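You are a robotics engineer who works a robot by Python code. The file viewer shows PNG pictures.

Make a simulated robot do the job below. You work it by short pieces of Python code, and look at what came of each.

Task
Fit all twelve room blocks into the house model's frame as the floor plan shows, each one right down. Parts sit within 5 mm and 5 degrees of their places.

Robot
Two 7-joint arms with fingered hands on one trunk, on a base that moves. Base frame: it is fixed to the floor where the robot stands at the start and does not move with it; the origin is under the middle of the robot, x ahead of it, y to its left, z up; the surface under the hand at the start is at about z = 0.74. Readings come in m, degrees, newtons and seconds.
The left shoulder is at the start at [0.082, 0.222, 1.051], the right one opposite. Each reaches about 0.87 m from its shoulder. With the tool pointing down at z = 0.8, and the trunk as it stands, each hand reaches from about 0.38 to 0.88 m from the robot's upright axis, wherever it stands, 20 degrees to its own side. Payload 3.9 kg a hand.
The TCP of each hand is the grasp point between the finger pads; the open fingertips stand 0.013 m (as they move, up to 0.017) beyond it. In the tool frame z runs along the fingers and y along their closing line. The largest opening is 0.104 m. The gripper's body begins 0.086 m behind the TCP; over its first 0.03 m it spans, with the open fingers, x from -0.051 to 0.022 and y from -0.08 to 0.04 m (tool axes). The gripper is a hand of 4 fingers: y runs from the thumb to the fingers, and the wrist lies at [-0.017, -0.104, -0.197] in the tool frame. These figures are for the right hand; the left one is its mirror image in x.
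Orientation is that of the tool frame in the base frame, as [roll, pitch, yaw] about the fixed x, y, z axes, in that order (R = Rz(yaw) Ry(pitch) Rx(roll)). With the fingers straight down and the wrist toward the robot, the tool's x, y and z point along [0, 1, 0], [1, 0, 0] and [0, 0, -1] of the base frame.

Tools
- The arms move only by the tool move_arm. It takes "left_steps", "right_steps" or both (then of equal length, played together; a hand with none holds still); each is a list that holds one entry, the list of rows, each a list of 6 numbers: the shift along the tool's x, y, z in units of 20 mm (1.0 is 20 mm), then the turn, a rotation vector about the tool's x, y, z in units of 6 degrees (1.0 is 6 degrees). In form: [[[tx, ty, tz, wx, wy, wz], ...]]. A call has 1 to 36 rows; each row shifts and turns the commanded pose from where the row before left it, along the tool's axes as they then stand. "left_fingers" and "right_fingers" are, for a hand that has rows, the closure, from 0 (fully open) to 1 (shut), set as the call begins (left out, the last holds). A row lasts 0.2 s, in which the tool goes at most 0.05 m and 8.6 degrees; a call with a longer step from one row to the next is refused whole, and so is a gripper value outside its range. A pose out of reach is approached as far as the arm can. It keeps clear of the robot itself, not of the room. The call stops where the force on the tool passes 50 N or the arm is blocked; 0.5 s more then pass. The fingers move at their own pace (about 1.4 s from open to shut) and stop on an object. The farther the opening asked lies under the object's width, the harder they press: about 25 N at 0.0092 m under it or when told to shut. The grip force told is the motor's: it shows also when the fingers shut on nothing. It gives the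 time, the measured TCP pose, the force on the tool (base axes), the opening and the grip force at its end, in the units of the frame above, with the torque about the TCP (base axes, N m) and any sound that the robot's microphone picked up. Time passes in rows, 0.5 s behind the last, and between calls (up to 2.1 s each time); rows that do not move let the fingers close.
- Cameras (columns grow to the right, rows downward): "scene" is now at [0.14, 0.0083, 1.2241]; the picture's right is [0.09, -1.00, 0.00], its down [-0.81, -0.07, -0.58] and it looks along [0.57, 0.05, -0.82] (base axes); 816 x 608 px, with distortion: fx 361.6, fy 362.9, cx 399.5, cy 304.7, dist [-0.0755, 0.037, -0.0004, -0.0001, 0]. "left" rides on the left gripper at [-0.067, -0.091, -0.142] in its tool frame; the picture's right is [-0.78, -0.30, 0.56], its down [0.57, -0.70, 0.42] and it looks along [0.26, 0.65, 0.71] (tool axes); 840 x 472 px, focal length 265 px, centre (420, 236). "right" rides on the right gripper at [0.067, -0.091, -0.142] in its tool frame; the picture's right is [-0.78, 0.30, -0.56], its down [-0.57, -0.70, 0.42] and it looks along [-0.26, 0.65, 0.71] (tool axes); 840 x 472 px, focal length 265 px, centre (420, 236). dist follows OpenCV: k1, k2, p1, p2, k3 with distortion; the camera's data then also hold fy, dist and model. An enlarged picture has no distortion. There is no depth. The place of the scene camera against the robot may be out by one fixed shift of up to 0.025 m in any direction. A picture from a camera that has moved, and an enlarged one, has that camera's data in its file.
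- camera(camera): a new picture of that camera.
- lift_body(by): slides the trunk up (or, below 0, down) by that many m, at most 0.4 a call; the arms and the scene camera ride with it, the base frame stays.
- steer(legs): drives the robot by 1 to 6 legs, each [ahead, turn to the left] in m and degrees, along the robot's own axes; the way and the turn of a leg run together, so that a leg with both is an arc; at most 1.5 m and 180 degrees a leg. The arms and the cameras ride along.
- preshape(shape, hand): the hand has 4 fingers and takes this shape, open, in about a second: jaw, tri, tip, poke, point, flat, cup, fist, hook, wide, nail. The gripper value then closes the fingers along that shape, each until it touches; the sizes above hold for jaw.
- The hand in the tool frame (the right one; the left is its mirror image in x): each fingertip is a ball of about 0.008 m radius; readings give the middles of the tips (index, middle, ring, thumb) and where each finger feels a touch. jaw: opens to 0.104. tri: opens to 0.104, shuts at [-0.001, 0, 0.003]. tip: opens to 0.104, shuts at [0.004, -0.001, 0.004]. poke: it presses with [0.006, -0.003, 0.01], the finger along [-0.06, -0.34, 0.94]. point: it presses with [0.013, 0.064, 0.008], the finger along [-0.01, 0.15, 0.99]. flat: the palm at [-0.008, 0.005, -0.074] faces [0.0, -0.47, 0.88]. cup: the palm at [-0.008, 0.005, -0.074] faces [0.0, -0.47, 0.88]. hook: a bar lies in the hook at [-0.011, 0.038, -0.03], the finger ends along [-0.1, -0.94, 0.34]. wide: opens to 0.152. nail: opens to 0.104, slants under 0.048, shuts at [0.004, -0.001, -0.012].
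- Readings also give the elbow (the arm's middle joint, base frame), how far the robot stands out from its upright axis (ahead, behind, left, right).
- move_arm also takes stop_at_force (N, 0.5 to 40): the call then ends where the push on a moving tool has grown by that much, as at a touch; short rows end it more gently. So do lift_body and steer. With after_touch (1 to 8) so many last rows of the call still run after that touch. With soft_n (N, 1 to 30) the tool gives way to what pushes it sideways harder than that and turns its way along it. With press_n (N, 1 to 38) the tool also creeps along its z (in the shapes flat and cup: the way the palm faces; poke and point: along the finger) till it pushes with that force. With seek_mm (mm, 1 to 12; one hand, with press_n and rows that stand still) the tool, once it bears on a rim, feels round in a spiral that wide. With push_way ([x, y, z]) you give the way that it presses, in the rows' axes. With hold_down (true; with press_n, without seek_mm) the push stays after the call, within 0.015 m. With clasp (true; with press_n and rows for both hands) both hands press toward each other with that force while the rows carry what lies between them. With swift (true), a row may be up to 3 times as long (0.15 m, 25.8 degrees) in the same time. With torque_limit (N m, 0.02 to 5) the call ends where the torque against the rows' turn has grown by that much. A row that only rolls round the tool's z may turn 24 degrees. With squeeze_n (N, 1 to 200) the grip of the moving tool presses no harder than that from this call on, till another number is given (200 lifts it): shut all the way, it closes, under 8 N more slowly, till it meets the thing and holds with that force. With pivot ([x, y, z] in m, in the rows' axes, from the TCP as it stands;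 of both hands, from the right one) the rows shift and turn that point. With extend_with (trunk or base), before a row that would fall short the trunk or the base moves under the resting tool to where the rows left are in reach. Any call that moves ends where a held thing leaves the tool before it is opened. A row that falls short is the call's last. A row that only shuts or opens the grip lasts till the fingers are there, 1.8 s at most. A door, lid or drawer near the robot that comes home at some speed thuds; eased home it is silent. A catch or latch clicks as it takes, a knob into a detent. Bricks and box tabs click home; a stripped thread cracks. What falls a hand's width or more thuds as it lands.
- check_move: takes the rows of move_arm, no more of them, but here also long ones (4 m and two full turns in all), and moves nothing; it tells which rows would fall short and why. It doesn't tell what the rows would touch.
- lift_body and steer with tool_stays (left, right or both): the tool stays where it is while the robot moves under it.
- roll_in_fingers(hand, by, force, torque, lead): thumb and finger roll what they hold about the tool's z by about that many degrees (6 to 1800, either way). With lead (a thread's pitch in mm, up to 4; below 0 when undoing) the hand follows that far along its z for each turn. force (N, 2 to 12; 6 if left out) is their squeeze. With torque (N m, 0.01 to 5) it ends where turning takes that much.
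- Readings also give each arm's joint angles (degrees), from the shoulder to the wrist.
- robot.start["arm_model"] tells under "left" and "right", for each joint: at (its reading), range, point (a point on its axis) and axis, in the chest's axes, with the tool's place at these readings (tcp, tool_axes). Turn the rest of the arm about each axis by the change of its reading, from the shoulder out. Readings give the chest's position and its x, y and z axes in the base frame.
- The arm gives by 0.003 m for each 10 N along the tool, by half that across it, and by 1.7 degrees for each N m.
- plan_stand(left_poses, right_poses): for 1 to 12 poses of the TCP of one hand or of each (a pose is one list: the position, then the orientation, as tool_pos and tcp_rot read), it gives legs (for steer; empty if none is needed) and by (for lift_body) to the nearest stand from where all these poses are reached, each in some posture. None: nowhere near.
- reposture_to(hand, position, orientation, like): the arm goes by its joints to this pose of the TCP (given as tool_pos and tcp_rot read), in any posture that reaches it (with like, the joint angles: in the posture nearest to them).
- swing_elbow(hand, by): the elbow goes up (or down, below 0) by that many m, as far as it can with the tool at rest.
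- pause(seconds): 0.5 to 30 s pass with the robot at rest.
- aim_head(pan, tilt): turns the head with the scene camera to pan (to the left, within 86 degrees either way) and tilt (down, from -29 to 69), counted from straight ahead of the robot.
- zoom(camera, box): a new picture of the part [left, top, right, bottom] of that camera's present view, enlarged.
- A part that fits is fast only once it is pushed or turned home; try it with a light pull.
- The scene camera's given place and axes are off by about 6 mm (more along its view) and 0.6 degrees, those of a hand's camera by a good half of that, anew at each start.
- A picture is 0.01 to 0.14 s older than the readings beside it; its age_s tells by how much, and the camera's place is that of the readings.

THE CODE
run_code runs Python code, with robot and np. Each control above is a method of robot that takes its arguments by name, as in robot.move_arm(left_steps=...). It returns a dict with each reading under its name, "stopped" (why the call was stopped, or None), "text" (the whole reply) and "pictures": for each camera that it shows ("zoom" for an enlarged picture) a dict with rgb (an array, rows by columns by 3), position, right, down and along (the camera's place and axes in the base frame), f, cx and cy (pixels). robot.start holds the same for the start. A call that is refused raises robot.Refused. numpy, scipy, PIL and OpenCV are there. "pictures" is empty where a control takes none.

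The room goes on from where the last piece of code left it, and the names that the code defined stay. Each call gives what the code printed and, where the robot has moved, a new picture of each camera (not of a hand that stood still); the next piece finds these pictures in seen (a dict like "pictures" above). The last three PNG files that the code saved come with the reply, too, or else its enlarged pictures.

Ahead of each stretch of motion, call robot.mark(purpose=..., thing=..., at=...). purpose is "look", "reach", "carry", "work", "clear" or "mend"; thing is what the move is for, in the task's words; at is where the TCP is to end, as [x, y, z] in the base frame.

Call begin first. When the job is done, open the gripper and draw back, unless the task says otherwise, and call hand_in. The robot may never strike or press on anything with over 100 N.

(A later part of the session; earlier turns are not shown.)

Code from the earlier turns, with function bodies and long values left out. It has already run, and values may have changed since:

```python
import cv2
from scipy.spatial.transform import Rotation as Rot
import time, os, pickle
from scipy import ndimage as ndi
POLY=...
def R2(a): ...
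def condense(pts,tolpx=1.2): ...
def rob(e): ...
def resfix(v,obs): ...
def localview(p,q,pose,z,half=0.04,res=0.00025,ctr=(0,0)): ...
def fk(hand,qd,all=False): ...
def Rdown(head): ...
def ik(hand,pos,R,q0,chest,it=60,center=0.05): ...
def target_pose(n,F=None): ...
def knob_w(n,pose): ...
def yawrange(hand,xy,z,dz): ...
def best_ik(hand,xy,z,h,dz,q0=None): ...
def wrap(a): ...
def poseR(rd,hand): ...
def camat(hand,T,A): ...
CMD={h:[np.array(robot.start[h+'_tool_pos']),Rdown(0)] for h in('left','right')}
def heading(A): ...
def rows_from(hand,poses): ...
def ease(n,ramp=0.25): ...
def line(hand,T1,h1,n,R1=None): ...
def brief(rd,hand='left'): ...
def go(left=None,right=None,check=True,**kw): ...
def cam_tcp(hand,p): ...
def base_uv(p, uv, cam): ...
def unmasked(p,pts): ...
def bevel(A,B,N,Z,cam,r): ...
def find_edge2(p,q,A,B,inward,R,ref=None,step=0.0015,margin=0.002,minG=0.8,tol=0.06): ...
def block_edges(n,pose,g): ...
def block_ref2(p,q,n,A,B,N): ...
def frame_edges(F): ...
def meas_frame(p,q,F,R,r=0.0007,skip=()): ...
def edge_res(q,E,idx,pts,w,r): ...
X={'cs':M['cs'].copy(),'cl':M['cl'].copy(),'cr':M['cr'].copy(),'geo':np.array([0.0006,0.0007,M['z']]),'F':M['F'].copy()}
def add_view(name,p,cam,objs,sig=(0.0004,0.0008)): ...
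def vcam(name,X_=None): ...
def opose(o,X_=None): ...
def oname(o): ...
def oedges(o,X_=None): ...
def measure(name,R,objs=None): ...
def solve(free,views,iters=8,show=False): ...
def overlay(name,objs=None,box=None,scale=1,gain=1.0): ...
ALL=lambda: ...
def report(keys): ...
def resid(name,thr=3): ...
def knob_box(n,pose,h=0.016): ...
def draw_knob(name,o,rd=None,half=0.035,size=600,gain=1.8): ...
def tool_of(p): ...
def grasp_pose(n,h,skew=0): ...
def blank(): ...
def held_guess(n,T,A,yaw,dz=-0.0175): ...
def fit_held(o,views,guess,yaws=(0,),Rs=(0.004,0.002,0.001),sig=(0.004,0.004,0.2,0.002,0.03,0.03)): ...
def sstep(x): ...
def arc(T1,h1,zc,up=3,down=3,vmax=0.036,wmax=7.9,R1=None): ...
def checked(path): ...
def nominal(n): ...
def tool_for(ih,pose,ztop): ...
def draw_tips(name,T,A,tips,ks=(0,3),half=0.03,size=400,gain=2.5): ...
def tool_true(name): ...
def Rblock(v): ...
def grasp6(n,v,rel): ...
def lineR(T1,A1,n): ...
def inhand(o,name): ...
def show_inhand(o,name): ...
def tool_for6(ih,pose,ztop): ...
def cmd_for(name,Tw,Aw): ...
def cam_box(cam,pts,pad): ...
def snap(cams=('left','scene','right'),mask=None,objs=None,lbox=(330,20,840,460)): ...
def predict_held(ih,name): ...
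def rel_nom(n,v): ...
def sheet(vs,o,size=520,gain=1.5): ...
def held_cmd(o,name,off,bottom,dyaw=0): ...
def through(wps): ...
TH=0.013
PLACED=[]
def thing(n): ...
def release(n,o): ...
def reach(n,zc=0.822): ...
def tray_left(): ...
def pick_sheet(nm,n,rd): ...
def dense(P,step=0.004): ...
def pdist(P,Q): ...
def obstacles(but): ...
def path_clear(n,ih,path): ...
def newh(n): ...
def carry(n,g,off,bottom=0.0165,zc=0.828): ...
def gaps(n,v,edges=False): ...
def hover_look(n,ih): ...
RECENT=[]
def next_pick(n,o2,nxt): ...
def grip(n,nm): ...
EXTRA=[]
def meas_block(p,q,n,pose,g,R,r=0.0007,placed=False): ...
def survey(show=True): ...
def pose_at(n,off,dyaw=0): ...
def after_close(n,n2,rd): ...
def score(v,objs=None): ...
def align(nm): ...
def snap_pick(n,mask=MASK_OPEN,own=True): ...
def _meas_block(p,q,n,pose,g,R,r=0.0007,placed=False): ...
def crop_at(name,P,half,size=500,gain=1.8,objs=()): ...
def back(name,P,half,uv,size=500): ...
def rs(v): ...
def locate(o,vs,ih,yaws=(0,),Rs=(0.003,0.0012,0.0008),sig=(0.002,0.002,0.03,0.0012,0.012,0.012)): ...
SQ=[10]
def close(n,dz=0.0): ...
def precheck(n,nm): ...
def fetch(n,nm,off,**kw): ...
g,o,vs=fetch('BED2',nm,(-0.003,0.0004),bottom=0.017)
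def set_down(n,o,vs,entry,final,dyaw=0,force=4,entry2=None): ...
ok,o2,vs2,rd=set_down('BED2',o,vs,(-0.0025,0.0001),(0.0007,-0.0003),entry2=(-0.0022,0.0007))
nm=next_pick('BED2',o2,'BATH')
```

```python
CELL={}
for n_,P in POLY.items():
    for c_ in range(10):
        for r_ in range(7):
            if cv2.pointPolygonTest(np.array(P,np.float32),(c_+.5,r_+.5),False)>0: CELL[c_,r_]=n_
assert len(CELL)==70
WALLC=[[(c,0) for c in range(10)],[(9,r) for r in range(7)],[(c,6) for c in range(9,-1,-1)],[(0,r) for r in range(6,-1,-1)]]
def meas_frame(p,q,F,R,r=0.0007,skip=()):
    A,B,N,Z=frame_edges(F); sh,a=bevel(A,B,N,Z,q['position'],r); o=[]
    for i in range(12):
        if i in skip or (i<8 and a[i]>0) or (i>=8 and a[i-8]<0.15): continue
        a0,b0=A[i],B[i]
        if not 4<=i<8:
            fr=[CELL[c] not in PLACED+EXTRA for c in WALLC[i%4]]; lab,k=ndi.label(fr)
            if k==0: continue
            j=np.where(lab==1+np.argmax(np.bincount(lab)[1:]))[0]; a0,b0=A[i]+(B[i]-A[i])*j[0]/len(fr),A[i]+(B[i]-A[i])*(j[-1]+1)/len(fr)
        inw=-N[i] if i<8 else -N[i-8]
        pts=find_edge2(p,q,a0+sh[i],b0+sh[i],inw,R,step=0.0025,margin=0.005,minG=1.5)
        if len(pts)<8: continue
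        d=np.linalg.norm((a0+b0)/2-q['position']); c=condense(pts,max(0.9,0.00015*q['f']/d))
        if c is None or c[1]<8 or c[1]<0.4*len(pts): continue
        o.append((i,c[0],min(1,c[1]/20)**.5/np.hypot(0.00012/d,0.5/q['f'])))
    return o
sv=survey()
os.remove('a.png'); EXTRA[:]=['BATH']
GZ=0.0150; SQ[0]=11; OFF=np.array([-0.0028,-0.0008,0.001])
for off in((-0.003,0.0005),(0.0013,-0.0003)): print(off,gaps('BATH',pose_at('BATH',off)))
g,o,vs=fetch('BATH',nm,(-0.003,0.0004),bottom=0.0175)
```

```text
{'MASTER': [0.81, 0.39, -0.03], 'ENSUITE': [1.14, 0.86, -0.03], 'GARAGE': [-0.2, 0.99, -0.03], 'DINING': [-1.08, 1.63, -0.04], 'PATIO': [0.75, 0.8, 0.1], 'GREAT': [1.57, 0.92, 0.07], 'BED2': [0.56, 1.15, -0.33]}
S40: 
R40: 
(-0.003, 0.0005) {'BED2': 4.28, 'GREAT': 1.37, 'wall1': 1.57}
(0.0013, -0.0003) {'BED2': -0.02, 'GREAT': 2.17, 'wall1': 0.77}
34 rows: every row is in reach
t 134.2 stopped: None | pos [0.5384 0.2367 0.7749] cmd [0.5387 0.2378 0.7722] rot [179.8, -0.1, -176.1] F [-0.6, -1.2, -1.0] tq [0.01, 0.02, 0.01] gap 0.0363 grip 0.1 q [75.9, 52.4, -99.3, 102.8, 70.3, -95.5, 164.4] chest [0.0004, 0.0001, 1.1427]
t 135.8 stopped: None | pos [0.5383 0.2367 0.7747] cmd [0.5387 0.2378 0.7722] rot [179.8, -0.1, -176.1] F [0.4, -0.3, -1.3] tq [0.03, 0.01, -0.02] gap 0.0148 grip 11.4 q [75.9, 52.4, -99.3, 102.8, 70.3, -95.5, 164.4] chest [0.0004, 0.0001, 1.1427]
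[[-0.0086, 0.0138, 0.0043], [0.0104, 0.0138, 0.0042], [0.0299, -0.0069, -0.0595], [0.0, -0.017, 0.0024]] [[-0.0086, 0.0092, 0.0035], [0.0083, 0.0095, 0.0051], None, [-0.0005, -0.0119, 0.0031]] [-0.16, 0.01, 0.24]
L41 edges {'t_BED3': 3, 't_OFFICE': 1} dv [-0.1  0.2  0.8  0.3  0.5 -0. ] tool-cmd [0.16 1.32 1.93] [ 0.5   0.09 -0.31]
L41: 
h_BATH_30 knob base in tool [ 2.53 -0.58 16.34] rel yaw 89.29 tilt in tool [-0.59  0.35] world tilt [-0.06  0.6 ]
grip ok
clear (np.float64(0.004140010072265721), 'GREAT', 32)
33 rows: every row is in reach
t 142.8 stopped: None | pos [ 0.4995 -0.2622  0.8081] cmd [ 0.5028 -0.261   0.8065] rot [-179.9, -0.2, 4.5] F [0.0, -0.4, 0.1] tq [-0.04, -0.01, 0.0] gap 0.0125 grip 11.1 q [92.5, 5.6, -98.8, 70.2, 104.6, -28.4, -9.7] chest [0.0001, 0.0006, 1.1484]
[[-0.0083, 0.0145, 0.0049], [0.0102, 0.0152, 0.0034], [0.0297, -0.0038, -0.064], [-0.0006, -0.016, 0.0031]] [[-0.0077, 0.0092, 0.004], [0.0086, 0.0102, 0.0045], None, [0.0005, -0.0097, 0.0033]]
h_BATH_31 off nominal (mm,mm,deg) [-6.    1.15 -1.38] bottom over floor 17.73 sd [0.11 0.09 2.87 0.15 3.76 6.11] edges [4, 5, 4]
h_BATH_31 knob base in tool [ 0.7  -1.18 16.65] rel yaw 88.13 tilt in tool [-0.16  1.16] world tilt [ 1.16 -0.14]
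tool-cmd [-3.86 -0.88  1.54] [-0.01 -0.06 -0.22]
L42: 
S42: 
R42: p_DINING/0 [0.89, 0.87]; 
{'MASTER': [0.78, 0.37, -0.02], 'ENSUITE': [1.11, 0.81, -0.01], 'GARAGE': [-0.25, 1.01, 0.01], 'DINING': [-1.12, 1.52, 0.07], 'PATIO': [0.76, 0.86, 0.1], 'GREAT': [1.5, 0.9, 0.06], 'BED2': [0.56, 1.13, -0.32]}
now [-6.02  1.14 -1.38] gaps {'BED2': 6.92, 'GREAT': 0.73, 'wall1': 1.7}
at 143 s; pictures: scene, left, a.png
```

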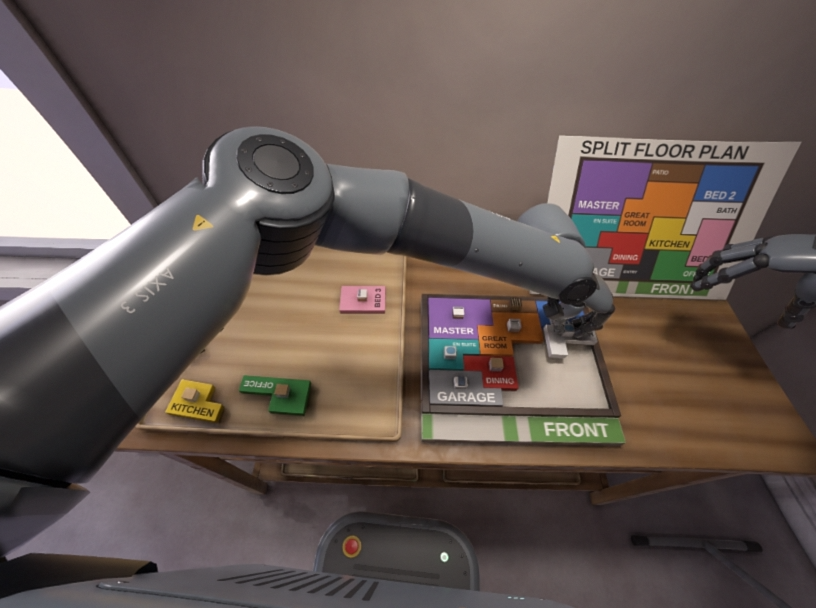

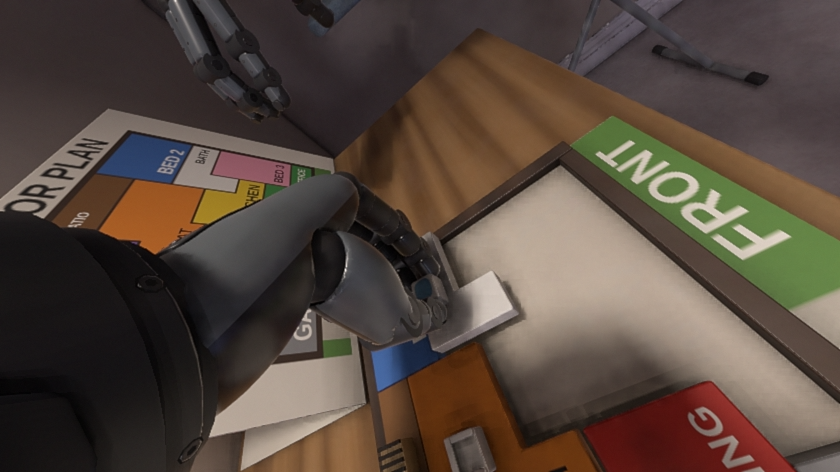

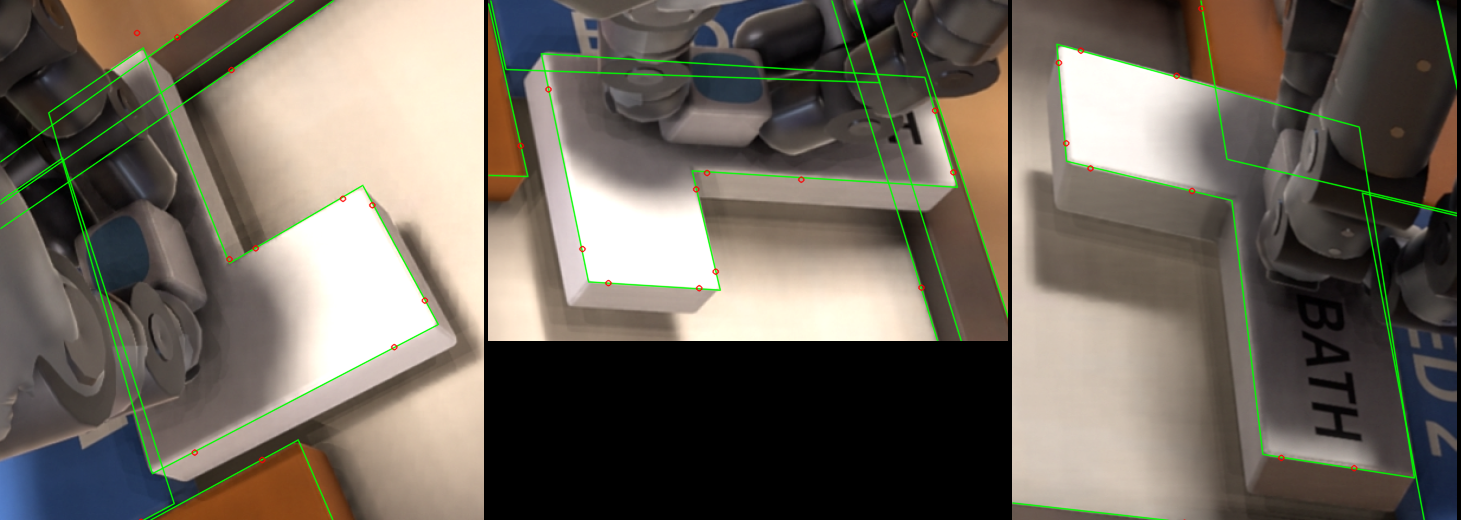

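```python
ok,o2,vs2,rd=set_down('BATH',o,vs,(-0.0035,0.0001),(0.0013,0.0002),entry2=(-0.003,0.0005))
OFF=np.array([-0.0015,0.0,0.0012])
if ok:
    EXTRA[:]=[]; nm=next_pick('BATH',o2,'BED3'); sv=survey()
```

```text
t 145.2 stopped: None | pos [ 0.5089 -0.2602  0.7894] cmd [ 0.5101 -0.261   0.7881] rot [179.0, 0.2, 5.8] F [0.0, -1.0, 2.5] tq [0.0, -0.01, 0.05] gap 0.0125 grip 10.9 q [89.4, 4.5, -98.9, 67.2, 103.7, -27.2, -10.9] chest [-0.0002, 0.0008, 1.1485]
[[-0.0083, 0.0145, 0.0049], [0.0102, 0.0152, 0.0034], [0.0297, -0.0038, -0.064], [-0.0006, -0.016, 0.0031]] [[-0.008, 0.0096, 0.004], [0.0073, 0.0106, 0.0042], None, [-0.0001, -0.0102, 0.0028]]
h_BATH_32 off nominal (mm,mm,deg) [ 1.47  1.63 -0.22] bottom over floor -0.16 sd [0.1  0.09 2.59 0.14 3.27 4.85] edges [4, 6, 5]
h_BATH_32 knob base in tool [ 0.5  -1.25 15.74] rel yaw 87.89 tilt in tool [-0.48  1.24] world tilt [ 0.21 -0.21]
tool-cmd [-3.55  0.42  1.1 ] [ 0.1   0.05 -0.21]
L43: p_GREAT/1 [0.5, 0.64]; 
S43: p_ENSUITE/3 [-0.1, -0.61]; 
R43: p_DINING/0 [0.81, 0.84]; 
{'MASTER': [0.79, 0.49, -0.04], 'ENSUITE': [1.11, 0.8, -0.02], 'GARAGE': [-0.26, 1.02, 0.02], 'DINING': [-1.13, 1.51, 0.1], 'PATIO': [0.78, 0.83, 0.08], 'GREAT': [1.44, 1.05, 0.0], 'BED2': [0.55, 1.09, -0.31]}
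now [ 1.46  1.65 -0.21] gaps {'BED2': 0.01, 'GREAT': 0.36, 'wall1': 2.63}
CHECK SEAT -0.17
at 145 s; pictures: scene, left, a.png
```

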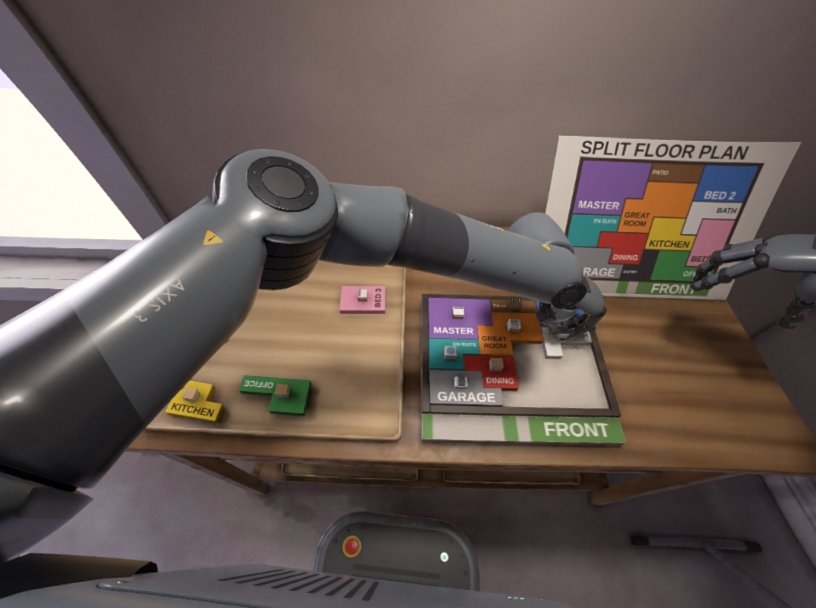

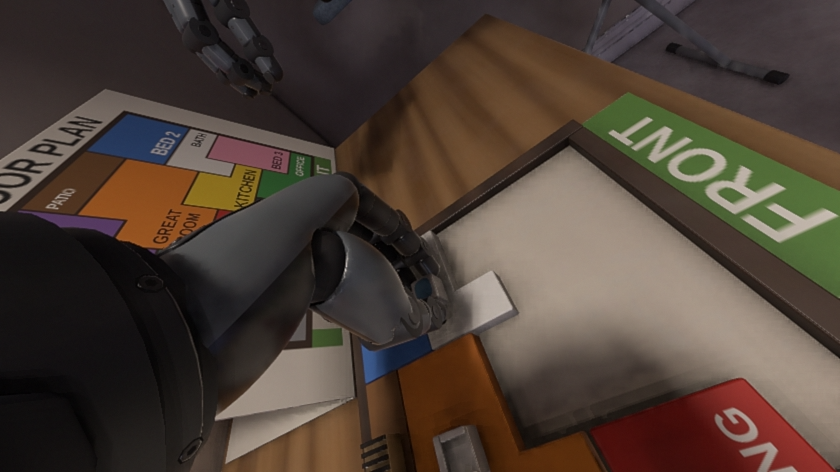

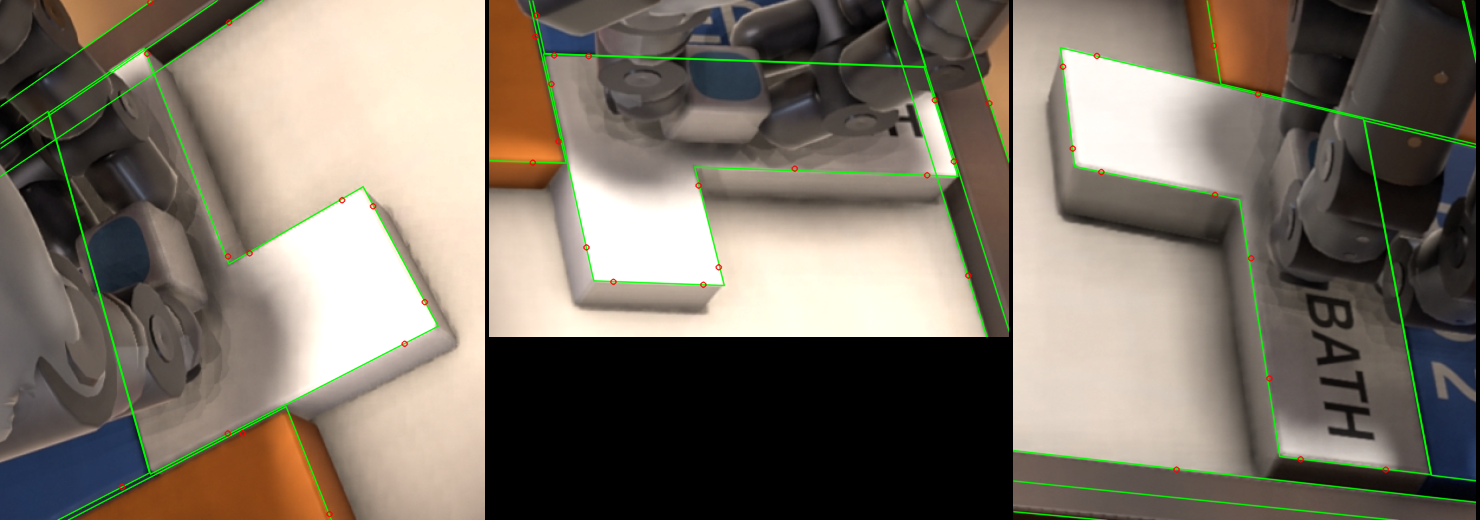

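```python
def nudge(n,o2,vs2,d,dyaw=0):
    ih=inhand(o2,vs2[0]); T,A=CMD['left']; dv=np.r_[R2(X['F'][2])@np.array(d[:2]),d[2]]; A1=Rot.from_rotvec([0,0,np.radians(dyaw)]).as_matrix()@A
    robot.mark(purpose='carry',thing=thing(n),at=(T+dv).tolist())
    rd=go(left=through([(T+dv,A1,2)]),stop_at_force=5)
    RECENT[:]=RECENT[-6:]; o3,vs3=hover_look(n,ih); RECENT.extend(vs3); return o3,vs3,rd
o2,vs2,rd=nudge('BATH',o2,vs2,(0,-0.0015,0.0005))
```

```text
t 145.9 stopped: None | pos [ 0.508  -0.2631  0.7891] cmd [ 0.5102 -0.2625  0.7886] rot [179.1, 0.2, 5.9] F [-1.0, 1.2, 1.7] tq [-0.02, 0.01, 0.0] gap 0.0126 grip 10.8 q [89.3, 4.0, -98.6, 66.5, 103.8, -27.6, -11.1] chest [0.0, 0.0008, 1.1484]
h_BATH_33 off nominal (mm,mm,deg) [ 1.55  0.05 -0.09] bottom over floor -0.16 sd [0.1  0.1  2.6  0.14 3.33 4.91] edges [4, 6, 5]
h_BATH_33 knob base in tool [ 0.41 -1.34 15.79] rel yaw 88.02 tilt in tool [-0.6  1.2] world tilt [ 0.24 -0.29]
tool-cmd [-3.37  0.28  0.66] [ 0.16  0.09 -0.21]
L44: 
S44: p_ENSUITE/3 [-0.09, -0.6]; 
R44: p_DINING/0 [0.79, 0.86]; 
{'MASTER': [0.8, 0.61, -0.08], 'ENSUITE': [1.11, 0.69, -0.04], 'GARAGE': [-0.27, 1.02, 0.05], 'DINING': [-1.2, 1.47, 0.11], 'PATIO': [0.85, 0.85, 0.07], 'GREAT': [1.36, 1.3, -0.01], 'BED2': [0.61, 0.98, -0.26]}
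now [ 1.54  0.08 -0.08] gaps {'BED2': -0.08, 'GREAT': 2.18, 'wall1': 1.12}
at 146 s; pictures: scene, a.png
```

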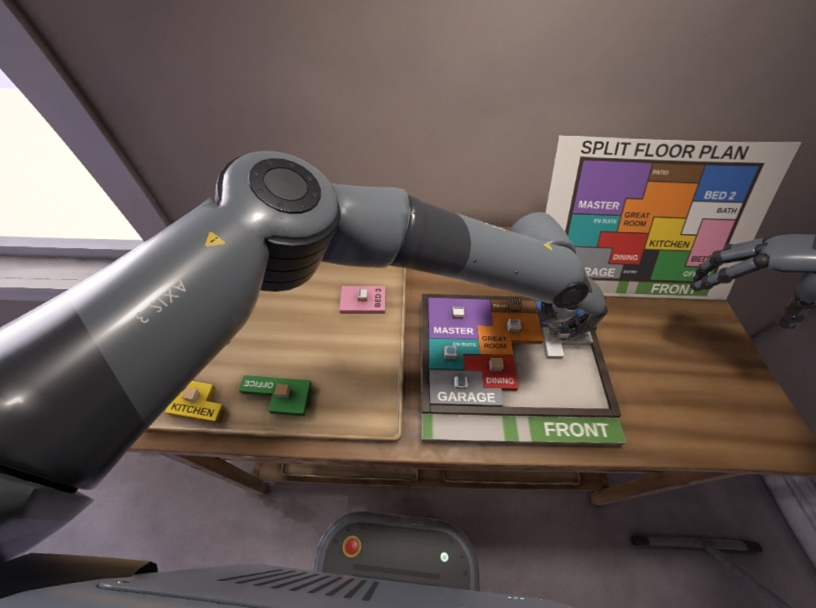

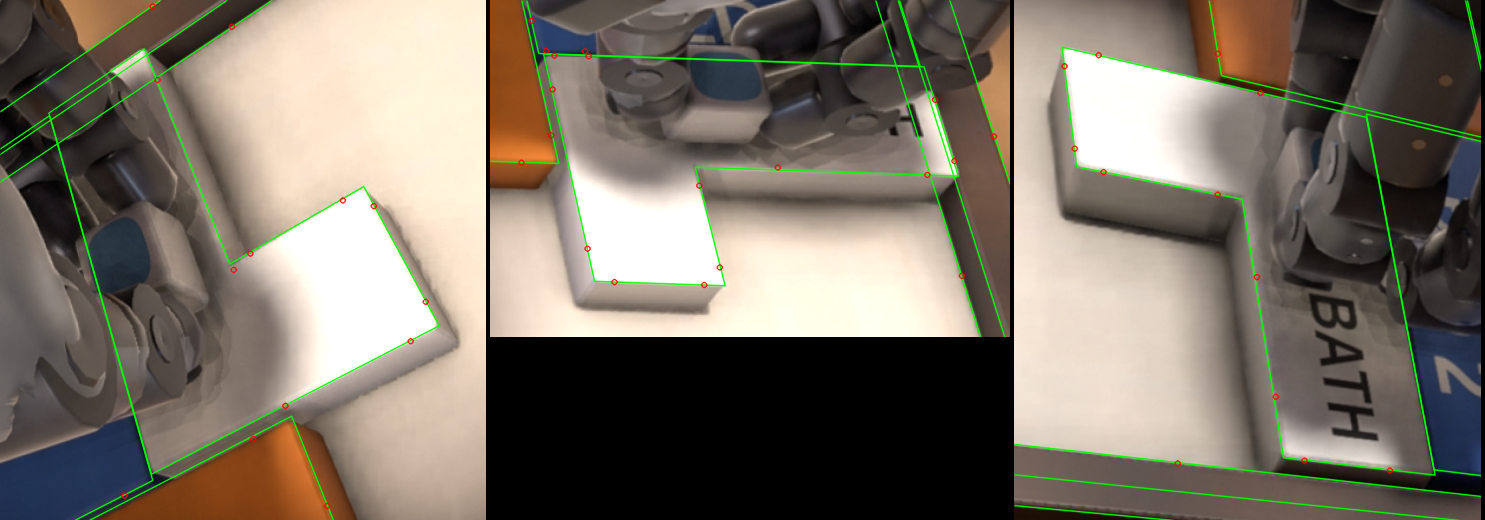

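```python
EXTRA[:]=[]; OFF=np.array([-0.001,0.001,0.001])
nm=next_pick('BATH',o2,'KITCHEN'); os.remove('b.png'); sv=survey()
for off in((-0.003,0.0006),(0.0023,0.0015)): print(off,gaps('KITCHEN',pose_at('KITCHEN',off)))
```

```text
t 148.4 stopped: None | pos [ 0.5093 -0.2641  0.8135] cmd [ 0.5102 -0.2625  0.8126] rot [179.0, 0.1, 5.9] F [0.4, 0.7, 0.7] tq [0.0, 0.0, -0.03] gap 0.0351 grip 0.1 q [92.9, 6.2, -98.2, 69.7, 105.5, -28.3, -9.6] chest [0.0, 0.0004, 1.1429]
25 rows: every row is in reach
t 153.7 stopped: None | pos [0.3267 0.3657 0.7909] cmd [0.3279 0.3677 0.7892] rot [-179.9, 0.3, -2.9] F [-0.6, -0.6, -0.3] tq [0.0, -0.01, 0.0] gap 0.0351 grip 0.0 q [76.8, 109.9, -112.0, 121.2, 137.1, -48.9, -101.4] chest [-0.0002, 0.0007, 1.1473]
L45 edges {'t_KITCHEN': 5, 't_ENTRY': 4, 't_OFFICE': 2} dv [ 0.   0.9 -0.9  0.4 -1.3 -0.8] tool-cmd [-2.67  0.99  1.33] [-0.06  0.18 -0.28]
L45: 
{'MASTER': [0.62, 0.79, -0.11], 'ENSUITE': [1.11, 0.75, -0.08], 'GARAGE': [-0.22, 0.93, -0.02], 'DINING': [-1.09, 1.57, 0.01], 'PATIO': [0.7, 0.75, 0.12], 'GREAT': [1.36, 1.46, -0.0], 'BED2': [0.64, 1.07, -0.21], 'BATH': [1.37, -0.18, -0.26]}
S46: 
R46: 
(-0.003, 0.0006) {'BATH': 1.59, 'GREAT': 1.84, 'DINING': 1.95}
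(0.0023, 0.0015) {'BATH': 0.09, 'GREAT': 0.03, 'DINING': 1.05}
at 154 s; pictures: scene, left, a.png
```

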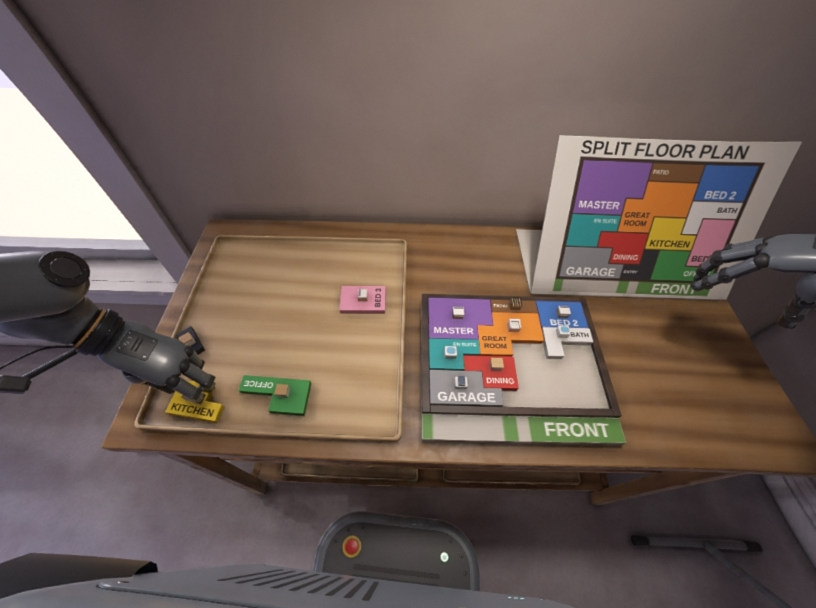

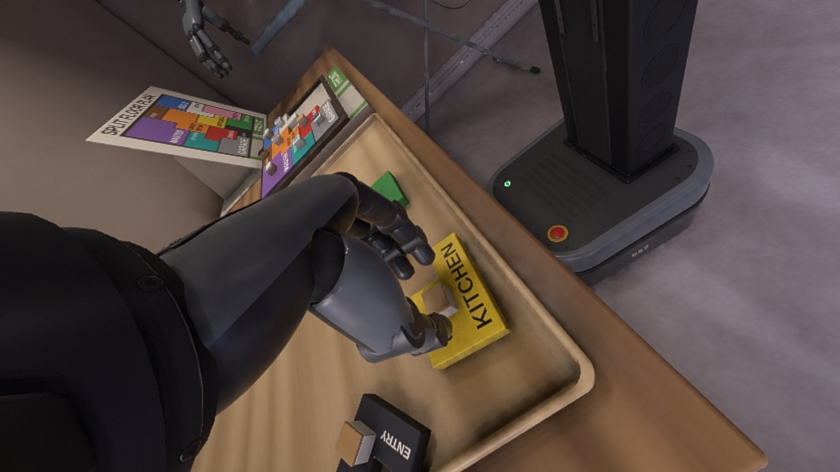

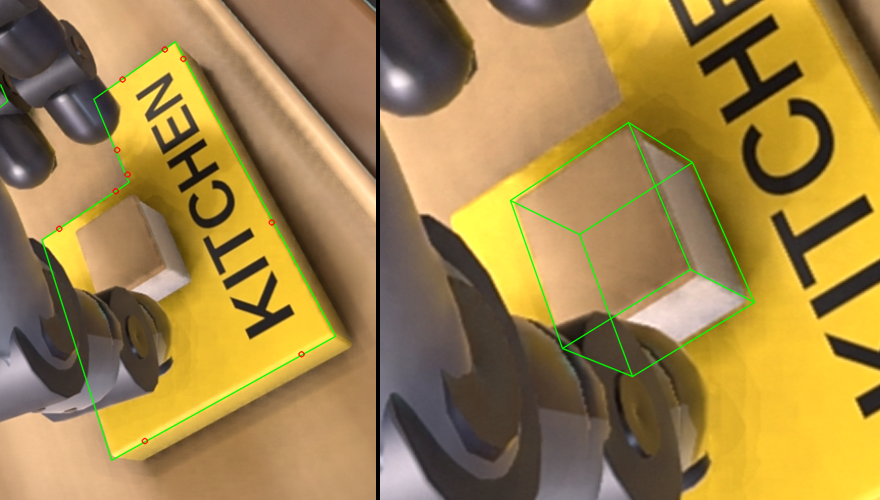

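```python
os.remove('a.png'); EXTRA[:]=['KITCHEN']; OFF=np.array([-0.0038,-0.0005,0.0012])
g,o,vs=fetch('KITCHEN',nm,(-0.003,0.0005),bottom=0.0175)
```

```text
27 rows: every row is in reach
t 154.9 stopped: None | pos [0.3283 0.3679 0.7747] cmd [0.3296 0.3677 0.7719] rot [-179.7, -0.2, -2.4] F [-0.2, 0.5, 0.6] tq [0.0, -0.04, 0.01] gap 0.0351 grip 0.0 q [75.2, 107.1, -112.6, 119.2, 138.4, -46.2, -103.4] chest [-0.0007, 0.0006, 1.1473]
t 156.6 stopped: None | pos [0.3288 0.3665 0.7752] cmd [0.3296 0.3677 0.7719] rot [-179.8, -0.1, -2.5] F [0.3, 0.4, -0.1] tq [-0.05, 0.0, 0.0] gap 0.0112 grip 8.1 q [75.2, 107.0, -112.6, 119.1, 138.4, -46.4, -103.4] chest [-0.0004, 0.0006, 1.1473]
[[-0.0077, 0.0145, 0.0049], [0.0114, 0.0136, 0.0035], [0.0304, -0.007, -0.0599], [0.001, -0.0161, 0.0028]] [[-0.0081, 0.0091, 0.0044], [0.0068, 0.0099, 0.0041], None, [-0.0006, -0.0113, 0.0029]] [0.04, -0.17, 0.21]
L47 edges {'t_ENTRY': 4, 't_OFFICE': 3} dv [ 0.4  0.2 -0.4  0.5 -0.7 -2. ] tool-cmd [-1.55  1.1   2.25] [-0.04  0.12 -0.2 ]
L47: 
h_KITCHEN_34 knob base in tool [ 0.18  0.52 16.27] rel yaw 86.42 tilt in tool [-0.15  0.76] world tilt [ 0.78 -0.24]
grip ok
clear (np.float64(0.0038122495249018895), 'BATH', 24)
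25 rows: every row is in reach
t 162.1 stopped: None | pos [ 0.4585 -0.2077  0.8046] cmd [ 0.4601 -0.2069  0.8061] rot [-179.9, 0.0, 7.6] F [-0.4, 0.4, -0.4] tq [0.01, -0.03, 0.02] gap 0.0109 grip 7.5 q [89.7, 20.3, -101.1, 94.5, 75.6, -25.8, 18.8] chest [0.0006, 0.0006, 1.1445]
[[-0.0077, 0.0145, 0.0049], [0.0117, 0.0129, 0.0039], [0.0312, -0.0046, -0.0641], [-0.0008, -0.0158, 0.0031]] [[-0.0077, 0.0091, 0.0047], [0.0056, 0.0108, 0.004], None, [0.0, -0.01, 0.0037]]
h_KITCHEN_35 off nominal (mm,mm,deg) [-3.14  2.39 -4.23] bottom over floor 14.74 sd [0.11 0.09 2.46 0.18 2.69 7.63] edges [3, 3, 4]
h_KITCHEN_35 knob base in tool [-0.65 -0.81 16.47] rel yaw 82.17 tilt in tool [-1.77  1.83] world tilt [ 2.12 -1.52]
tool-cmd [-2.89 -0.3  -1.17] [ 0.07 -0.   -0.01]
L48: 
S48: 
R48: p_DINING/0 [0.86, 0.82]; 
{'MASTER': [0.51, 0.79, -0.06], 'ENSUITE': [1.13, 0.56, -0.1], 'GARAGE': [-0.28, 1.03, 0.0], 'DINING': [-1.13, 1.53, 0.09], 'PATIO': [0.68, 0.68, 0.16], 'GREAT': [1.34, 1.44, -0.0], 'BED2': [0.62, 1.06, -0.2], 'BATH': [1.34, -0.24, -0.24]}
now [-3.17  2.4  -4.21] gaps {'BATH': 1.23, 'GREAT': 0.53, 'DINING': -1.73}
at 162 s; pictures: scene, left, a.png
```

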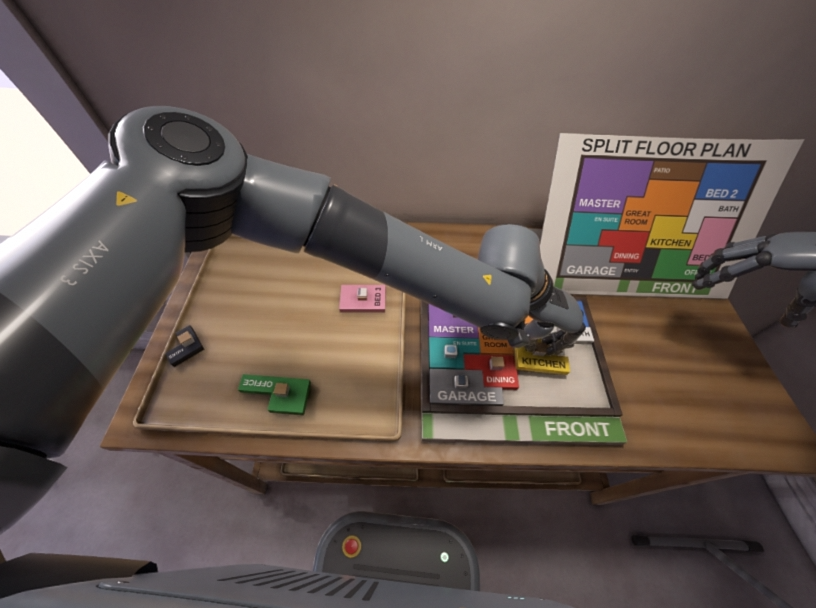

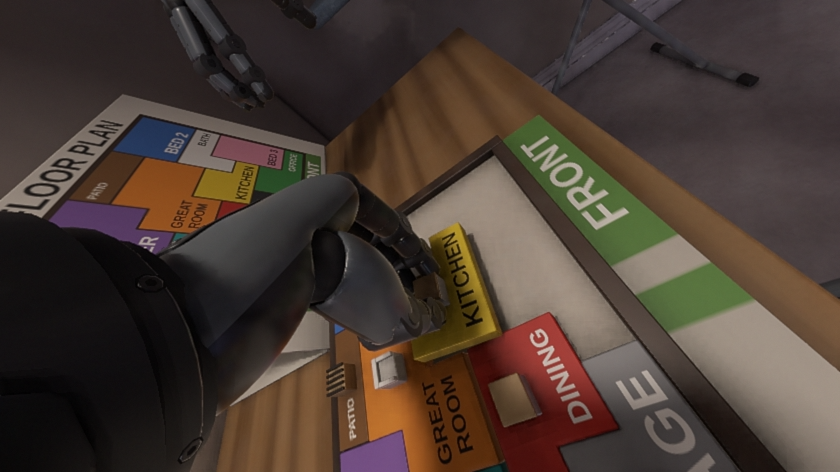

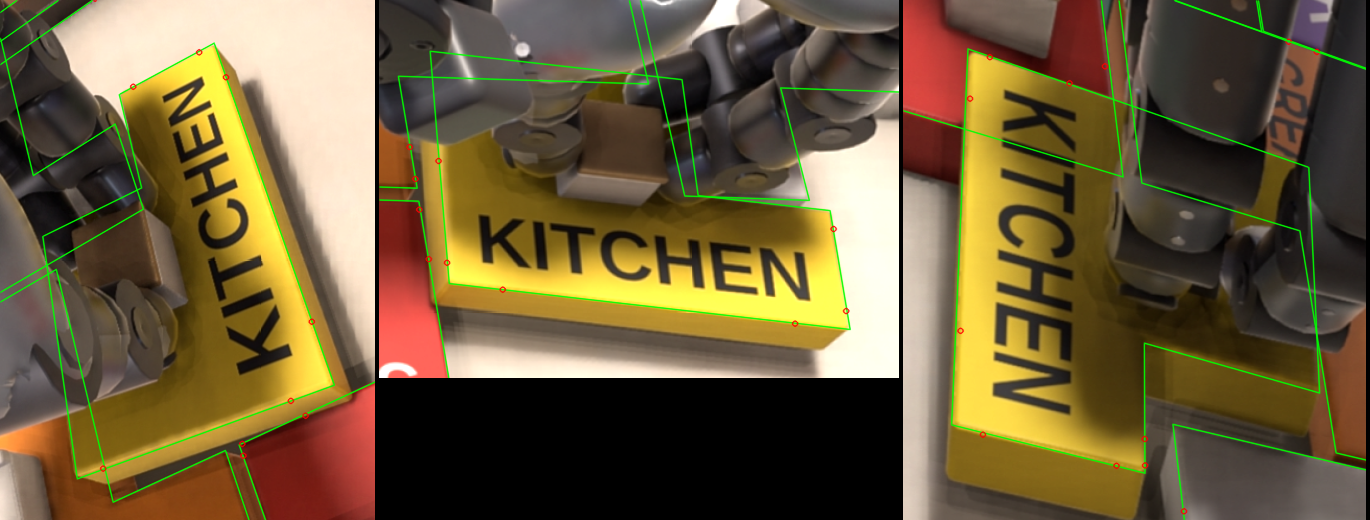

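```python
ok,o2,vs2,rd=set_down('KITCHEN',o,vs,(-0.003,0.0003),(0.0019,0.001),dyaw=0.5)
```

```text
t 164.4 stopped: None | pos [ 0.4627 -0.2075  0.7906] cmd [ 0.4654 -0.2068  0.7905] rot [178.2, 1.6, 11.7] F [0.1, -1.1, -1.2] tq [-0.01, -0.01, 0.0] gap 0.0109 grip 7.6 q [85.7, 20.6, -101.1, 93.5, 67.9, -24.3, 26.3] chest [0.0007, 0.0006, 1.1445]
[[-0.0077, 0.0145, 0.0049], [0.0117, 0.0129, 0.0039], [0.0312, -0.0046, -0.0641], [-0.0008, -0.0158, 0.0031]] [[-0.0069, 0.0088, 0.0055], [0.0068, 0.0112, 0.0034], None, [0.0003, -0.0098, 0.0034]]
h_KITCHEN_36 off nominal (mm,mm,deg) [ 0.71  0.84 -0.09] bottom over floor 1.1 sd [0.09 0.1  2.08 0.14 2.53 6.09] edges [4, 4, 5]
h_KITCHEN_36 knob base in tool [-0.61 -0.71 16.08] rel yaw 82.02 tilt in tool [-2.78  2.04] world tilt [ 0.29 -1.09]
tool-cmd [-4.17 -0.49  0.26] [-0.03 -0.14 -0.47]
L49: 
S49: p_MASTER/0 [0.91, 0.14]; 
R49: p_DINING/0 [0.81, 0.83]; 
{'MASTER': [0.44, 0.74, -0.01], 'ENSUITE': [1.12, 0.51, -0.08], 'GARAGE': [-0.29, 1.07, 0.02], 'DINING': [-1.14, 1.57, 0.1], 'PATIO': [0.62, 0.64, 0.18], 'GREAT': [1.33, 1.42, -0.01], 'BED2': [0.59, 1.06, -0.2], 'BATH': [1.33, -0.26, -0.23]}
now [ 0.71  0.84 -0.09] gaps {'BATH': 1.71, 'GREAT': 1.54, 'DINING': 1.66}
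CHECK SEAT 1.1
at 164 s; pictures: scene, left, a.png
```

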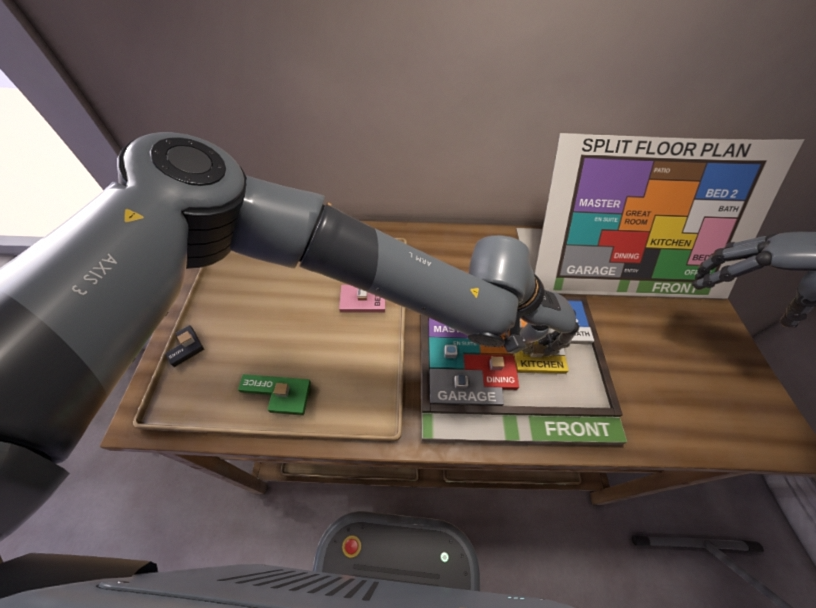

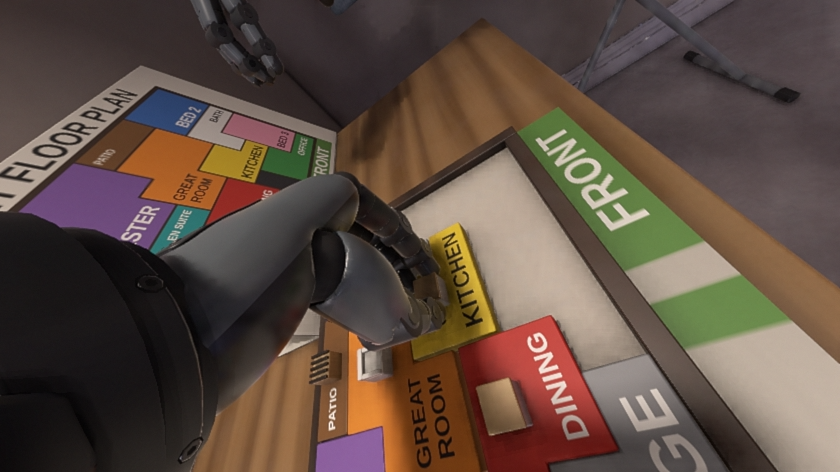

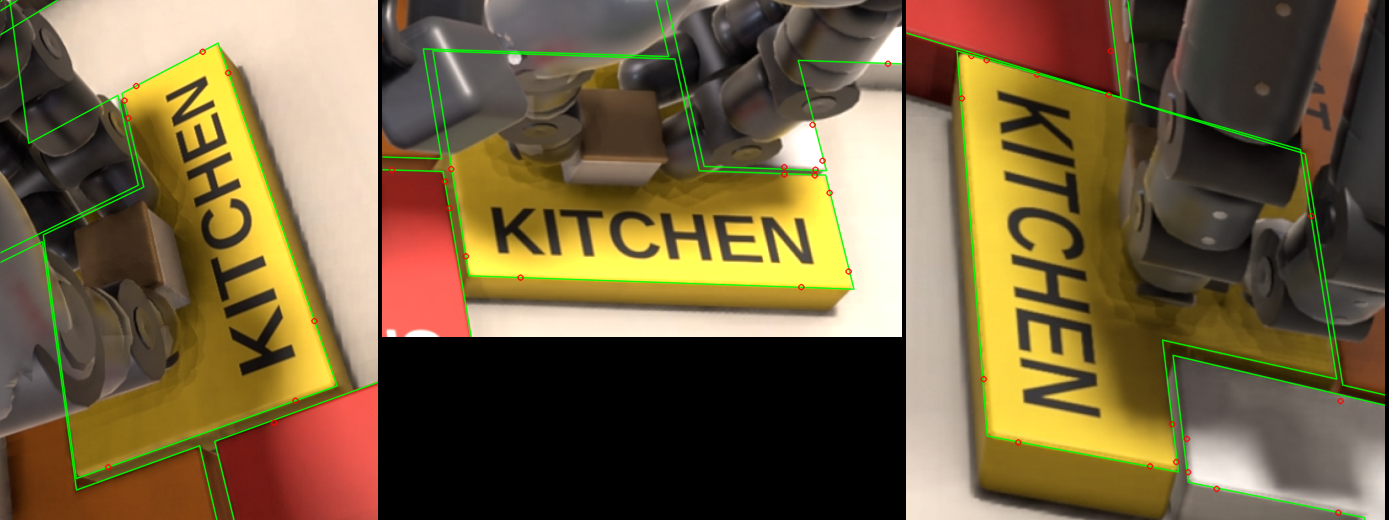

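```python
o2,vs2,rd=nudge('KITCHEN',o2,vs2,(0.0013,0.0005,-0.0013))
b=X[o2][3]-TH-X['F'][7]; print('bottom',b)
if abs(b)<0.0008:
    EXTRA[:]=[]; OFF=np.array([-0.002,-0.001,0.001])
    nm=next_pick('KITCHEN',o2,'BED3'); os.remove('b.png'); sv=survey()
    for off in((-0.003,0.0),(0.0023,-0.0003)): print(off,gaps('BED3',pose_at('BED3',off)))
```

```text
t 165.1 stopped: None | pos [ 0.4636 -0.2072  0.7897] cmd [ 0.4667 -0.2062  0.7892] rot [178.1, 1.6, 11.7] F [0.3, 0.2, 0.4] tq [-0.01, 0.01, 0.0] gap 0.0109 grip 7.8 q [85.5, 20.6, -101.2, 93.2, 68.1, -24.1, 26.0] chest [0.0006, 0.0006, 1.1446]
h_KITCHEN_37 off nominal (mm,mm,deg) [ 1.72  0.98 -0.05] bottom over floor 0.2 sd [0.09 0.1  2.15 0.14 2.53 5.86] edges [4, 4, 6]
h_KITCHEN_37 knob base in tool [-0.94 -0.6  15.77] rel yaw 82.09 tilt in tool [-2.1   2.13] world tilt [ 0.27 -0.38]
tool-cmd [-4.13 -0.71  0.27] [-0.01 -0.1  -0.48]
L50: 
S50: p_MASTER/0 [1.01, -0.2]; 
R50: p_DINING/0 [0.78, 0.82]; 
{'MASTER': [0.22, 0.65, 0.22], 'ENSUITE': [1.13, 0.45, -0.06], 'GARAGE': [-0.33, 1.12, 0.06], 'DINING': [-1.19, 1.6, 0.2], 'PATIO': [0.59, 0.57, 0.22], 'GREAT': [1.36, 1.38, -0.07], 'BED2': [0.58, 1.05, -0.2], 'BATH': [1.32, -0.29, -0.19]}
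now [ 1.72  0.96 -0.06] gaps {'BATH': 0.66, 'GREAT': 0.57, 'DINING': 1.59}
bottom 0.00017948093295805378
t 167.5 stopped: None | pos [ 0.4657 -0.2086  0.8123] cmd [ 0.4667 -0.2062  0.8132] rot [178.2, 1.6, 11.7] F [-0.2, -0.1, -0.2] tq [0.01, 0.01, 0.01] gap 0.036 grip 0.1 q [88.7, 22.0, -100.7, 95.3, 71.2, -24.7, 25.7] chest [0.0004, 0.0007, 1.1444]
15 rows: every row is in reach
t 171.2 stopped: None | pos [0.5649 0.1142 0.7889] cmd [0.565  0.1155 0.7892] rot [179.9, -0.1, 95.9] F [-0.6, 0.3, 1.3] tq [-0.02, -0.02, 0.03] gap 0.0357 grip 0.1 q [64.0, 58.1, -92.0, 114.4, 27.5, -64.3, 98.7] chest [-0.0007, 0.0008, 1.1458]
L51 edges {'t_BED3': 3} dv [-0.4 -0.2  0.7  0.2 -0.2  0.4] tool-cmd [-0.29  0.11 -0.72] [ 0.1  -0.03 -0.07]
L51: 
{'MASTER': [0.59, 0.74, -0.09], 'ENSUITE': [1.07, 0.68, -0.07], 'GARAGE': [-0.26, 0.87, -0.01], 'DINING': [-1.12, 1.68, 0.08], 'PATIO': [0.63, 0.68, 0.14], 'GREAT': [1.33, 1.5, -0.04], 'BED2': [0.6, 1.04, -0.2], 'BATH': [1.35, -0.28, -0.22], 'KITCHEN': [1.42, 1.31, -0.38]}
S52: 
R52: 
(-0.003, 0.0) {'BATH': 0.74, 'KITCHEN': 2.27, 'wall1': 1.07}
(0.0023, -0.0003) {'BATH': -0.16, 'KITCHEN': 2.57, 'wall1': 0.77}
at 171 s; pictures: scene, left, a.png
```

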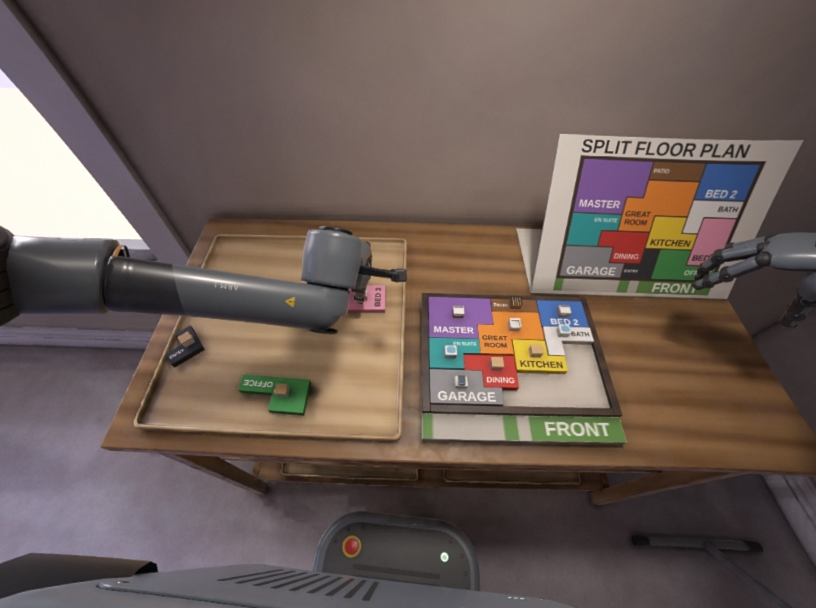

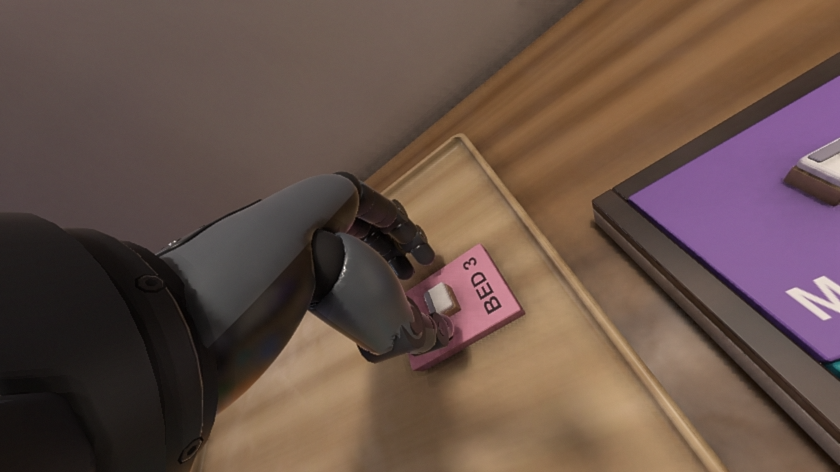

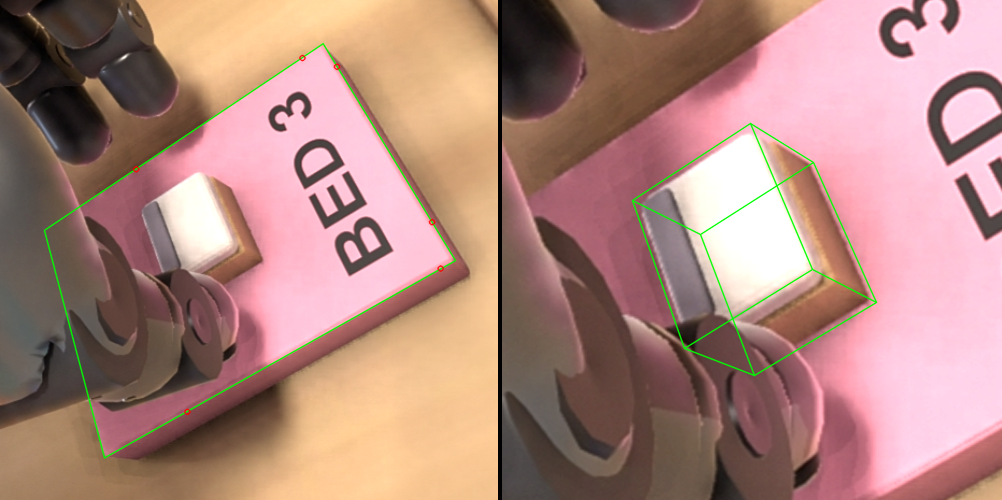

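```python
os.remove('a.png'); EXTRA[:]=['BED3']; OFF=np.array([-0.003,-0.0008,0.0]); PINCH=np.array([0.0015,-0.0012,0])
g,o,vs=fetch('BED3',nm,(-0.004,-0.001),bottom=0.0175)
```

```text
21 rows: every row is in reach
t 172.2 stopped: None | pos [0.5613 0.1133 0.7746] cmd [0.5631 0.1137 0.7739] rot [-180.0, 0.0, 95.9] F [0.0, 0.3, 0.3] tq [-0.04, 0.03, 0.03] gap 0.0357 grip 0.1 q [62.6, 56.7, -92.5, 113.0, 25.6, -63.9, 99.6] chest [-0.0006, 0.0008, 1.1458]
t 173.9 stopped: None | pos [0.5615 0.1135 0.7748] cmd [0.5631 0.1137 0.7739] rot [179.9, 0.1, 95.9] F [-0.2, -0.3, -0.4] tq [-0.03, -0.02, -0.01] gap 0.0147 grip 10.7 q [62.6, 56.7, -92.5, 113.0, 25.5, -63.9, 99.6] chest [-0.0006, 0.0007, 1.1458]
[[-0.0081, 0.0149, 0.0039], [0.011, 0.0153, 0.0042], [0.0294, -0.0074, -0.0597], [-0.0005, -0.0162, 0.0033]] [[-0.0071, 0.0101, 0.0037], [0.0107, 0.0094, 0.0037], None, [0.0004, -0.0097, 0.0031]] [0.12, 0.14, 0.09]
L53 edges {} dv [0. 0. 0. 0. 0. 0.] tool-cmd [-2.04 -0.45  0.8 ] [ 0.13 -0.02 -0.21]
L53: 
h_BED3_38 knob base in tool [ 4.1   0.07 17.  ] rel yaw 92.18 tilt in tool [ 0.27 -0.31] world tilt [-0.21 -0.32]
CHECK GRIP
at 174 s; pictures: scene, left, n.png, a.png
```

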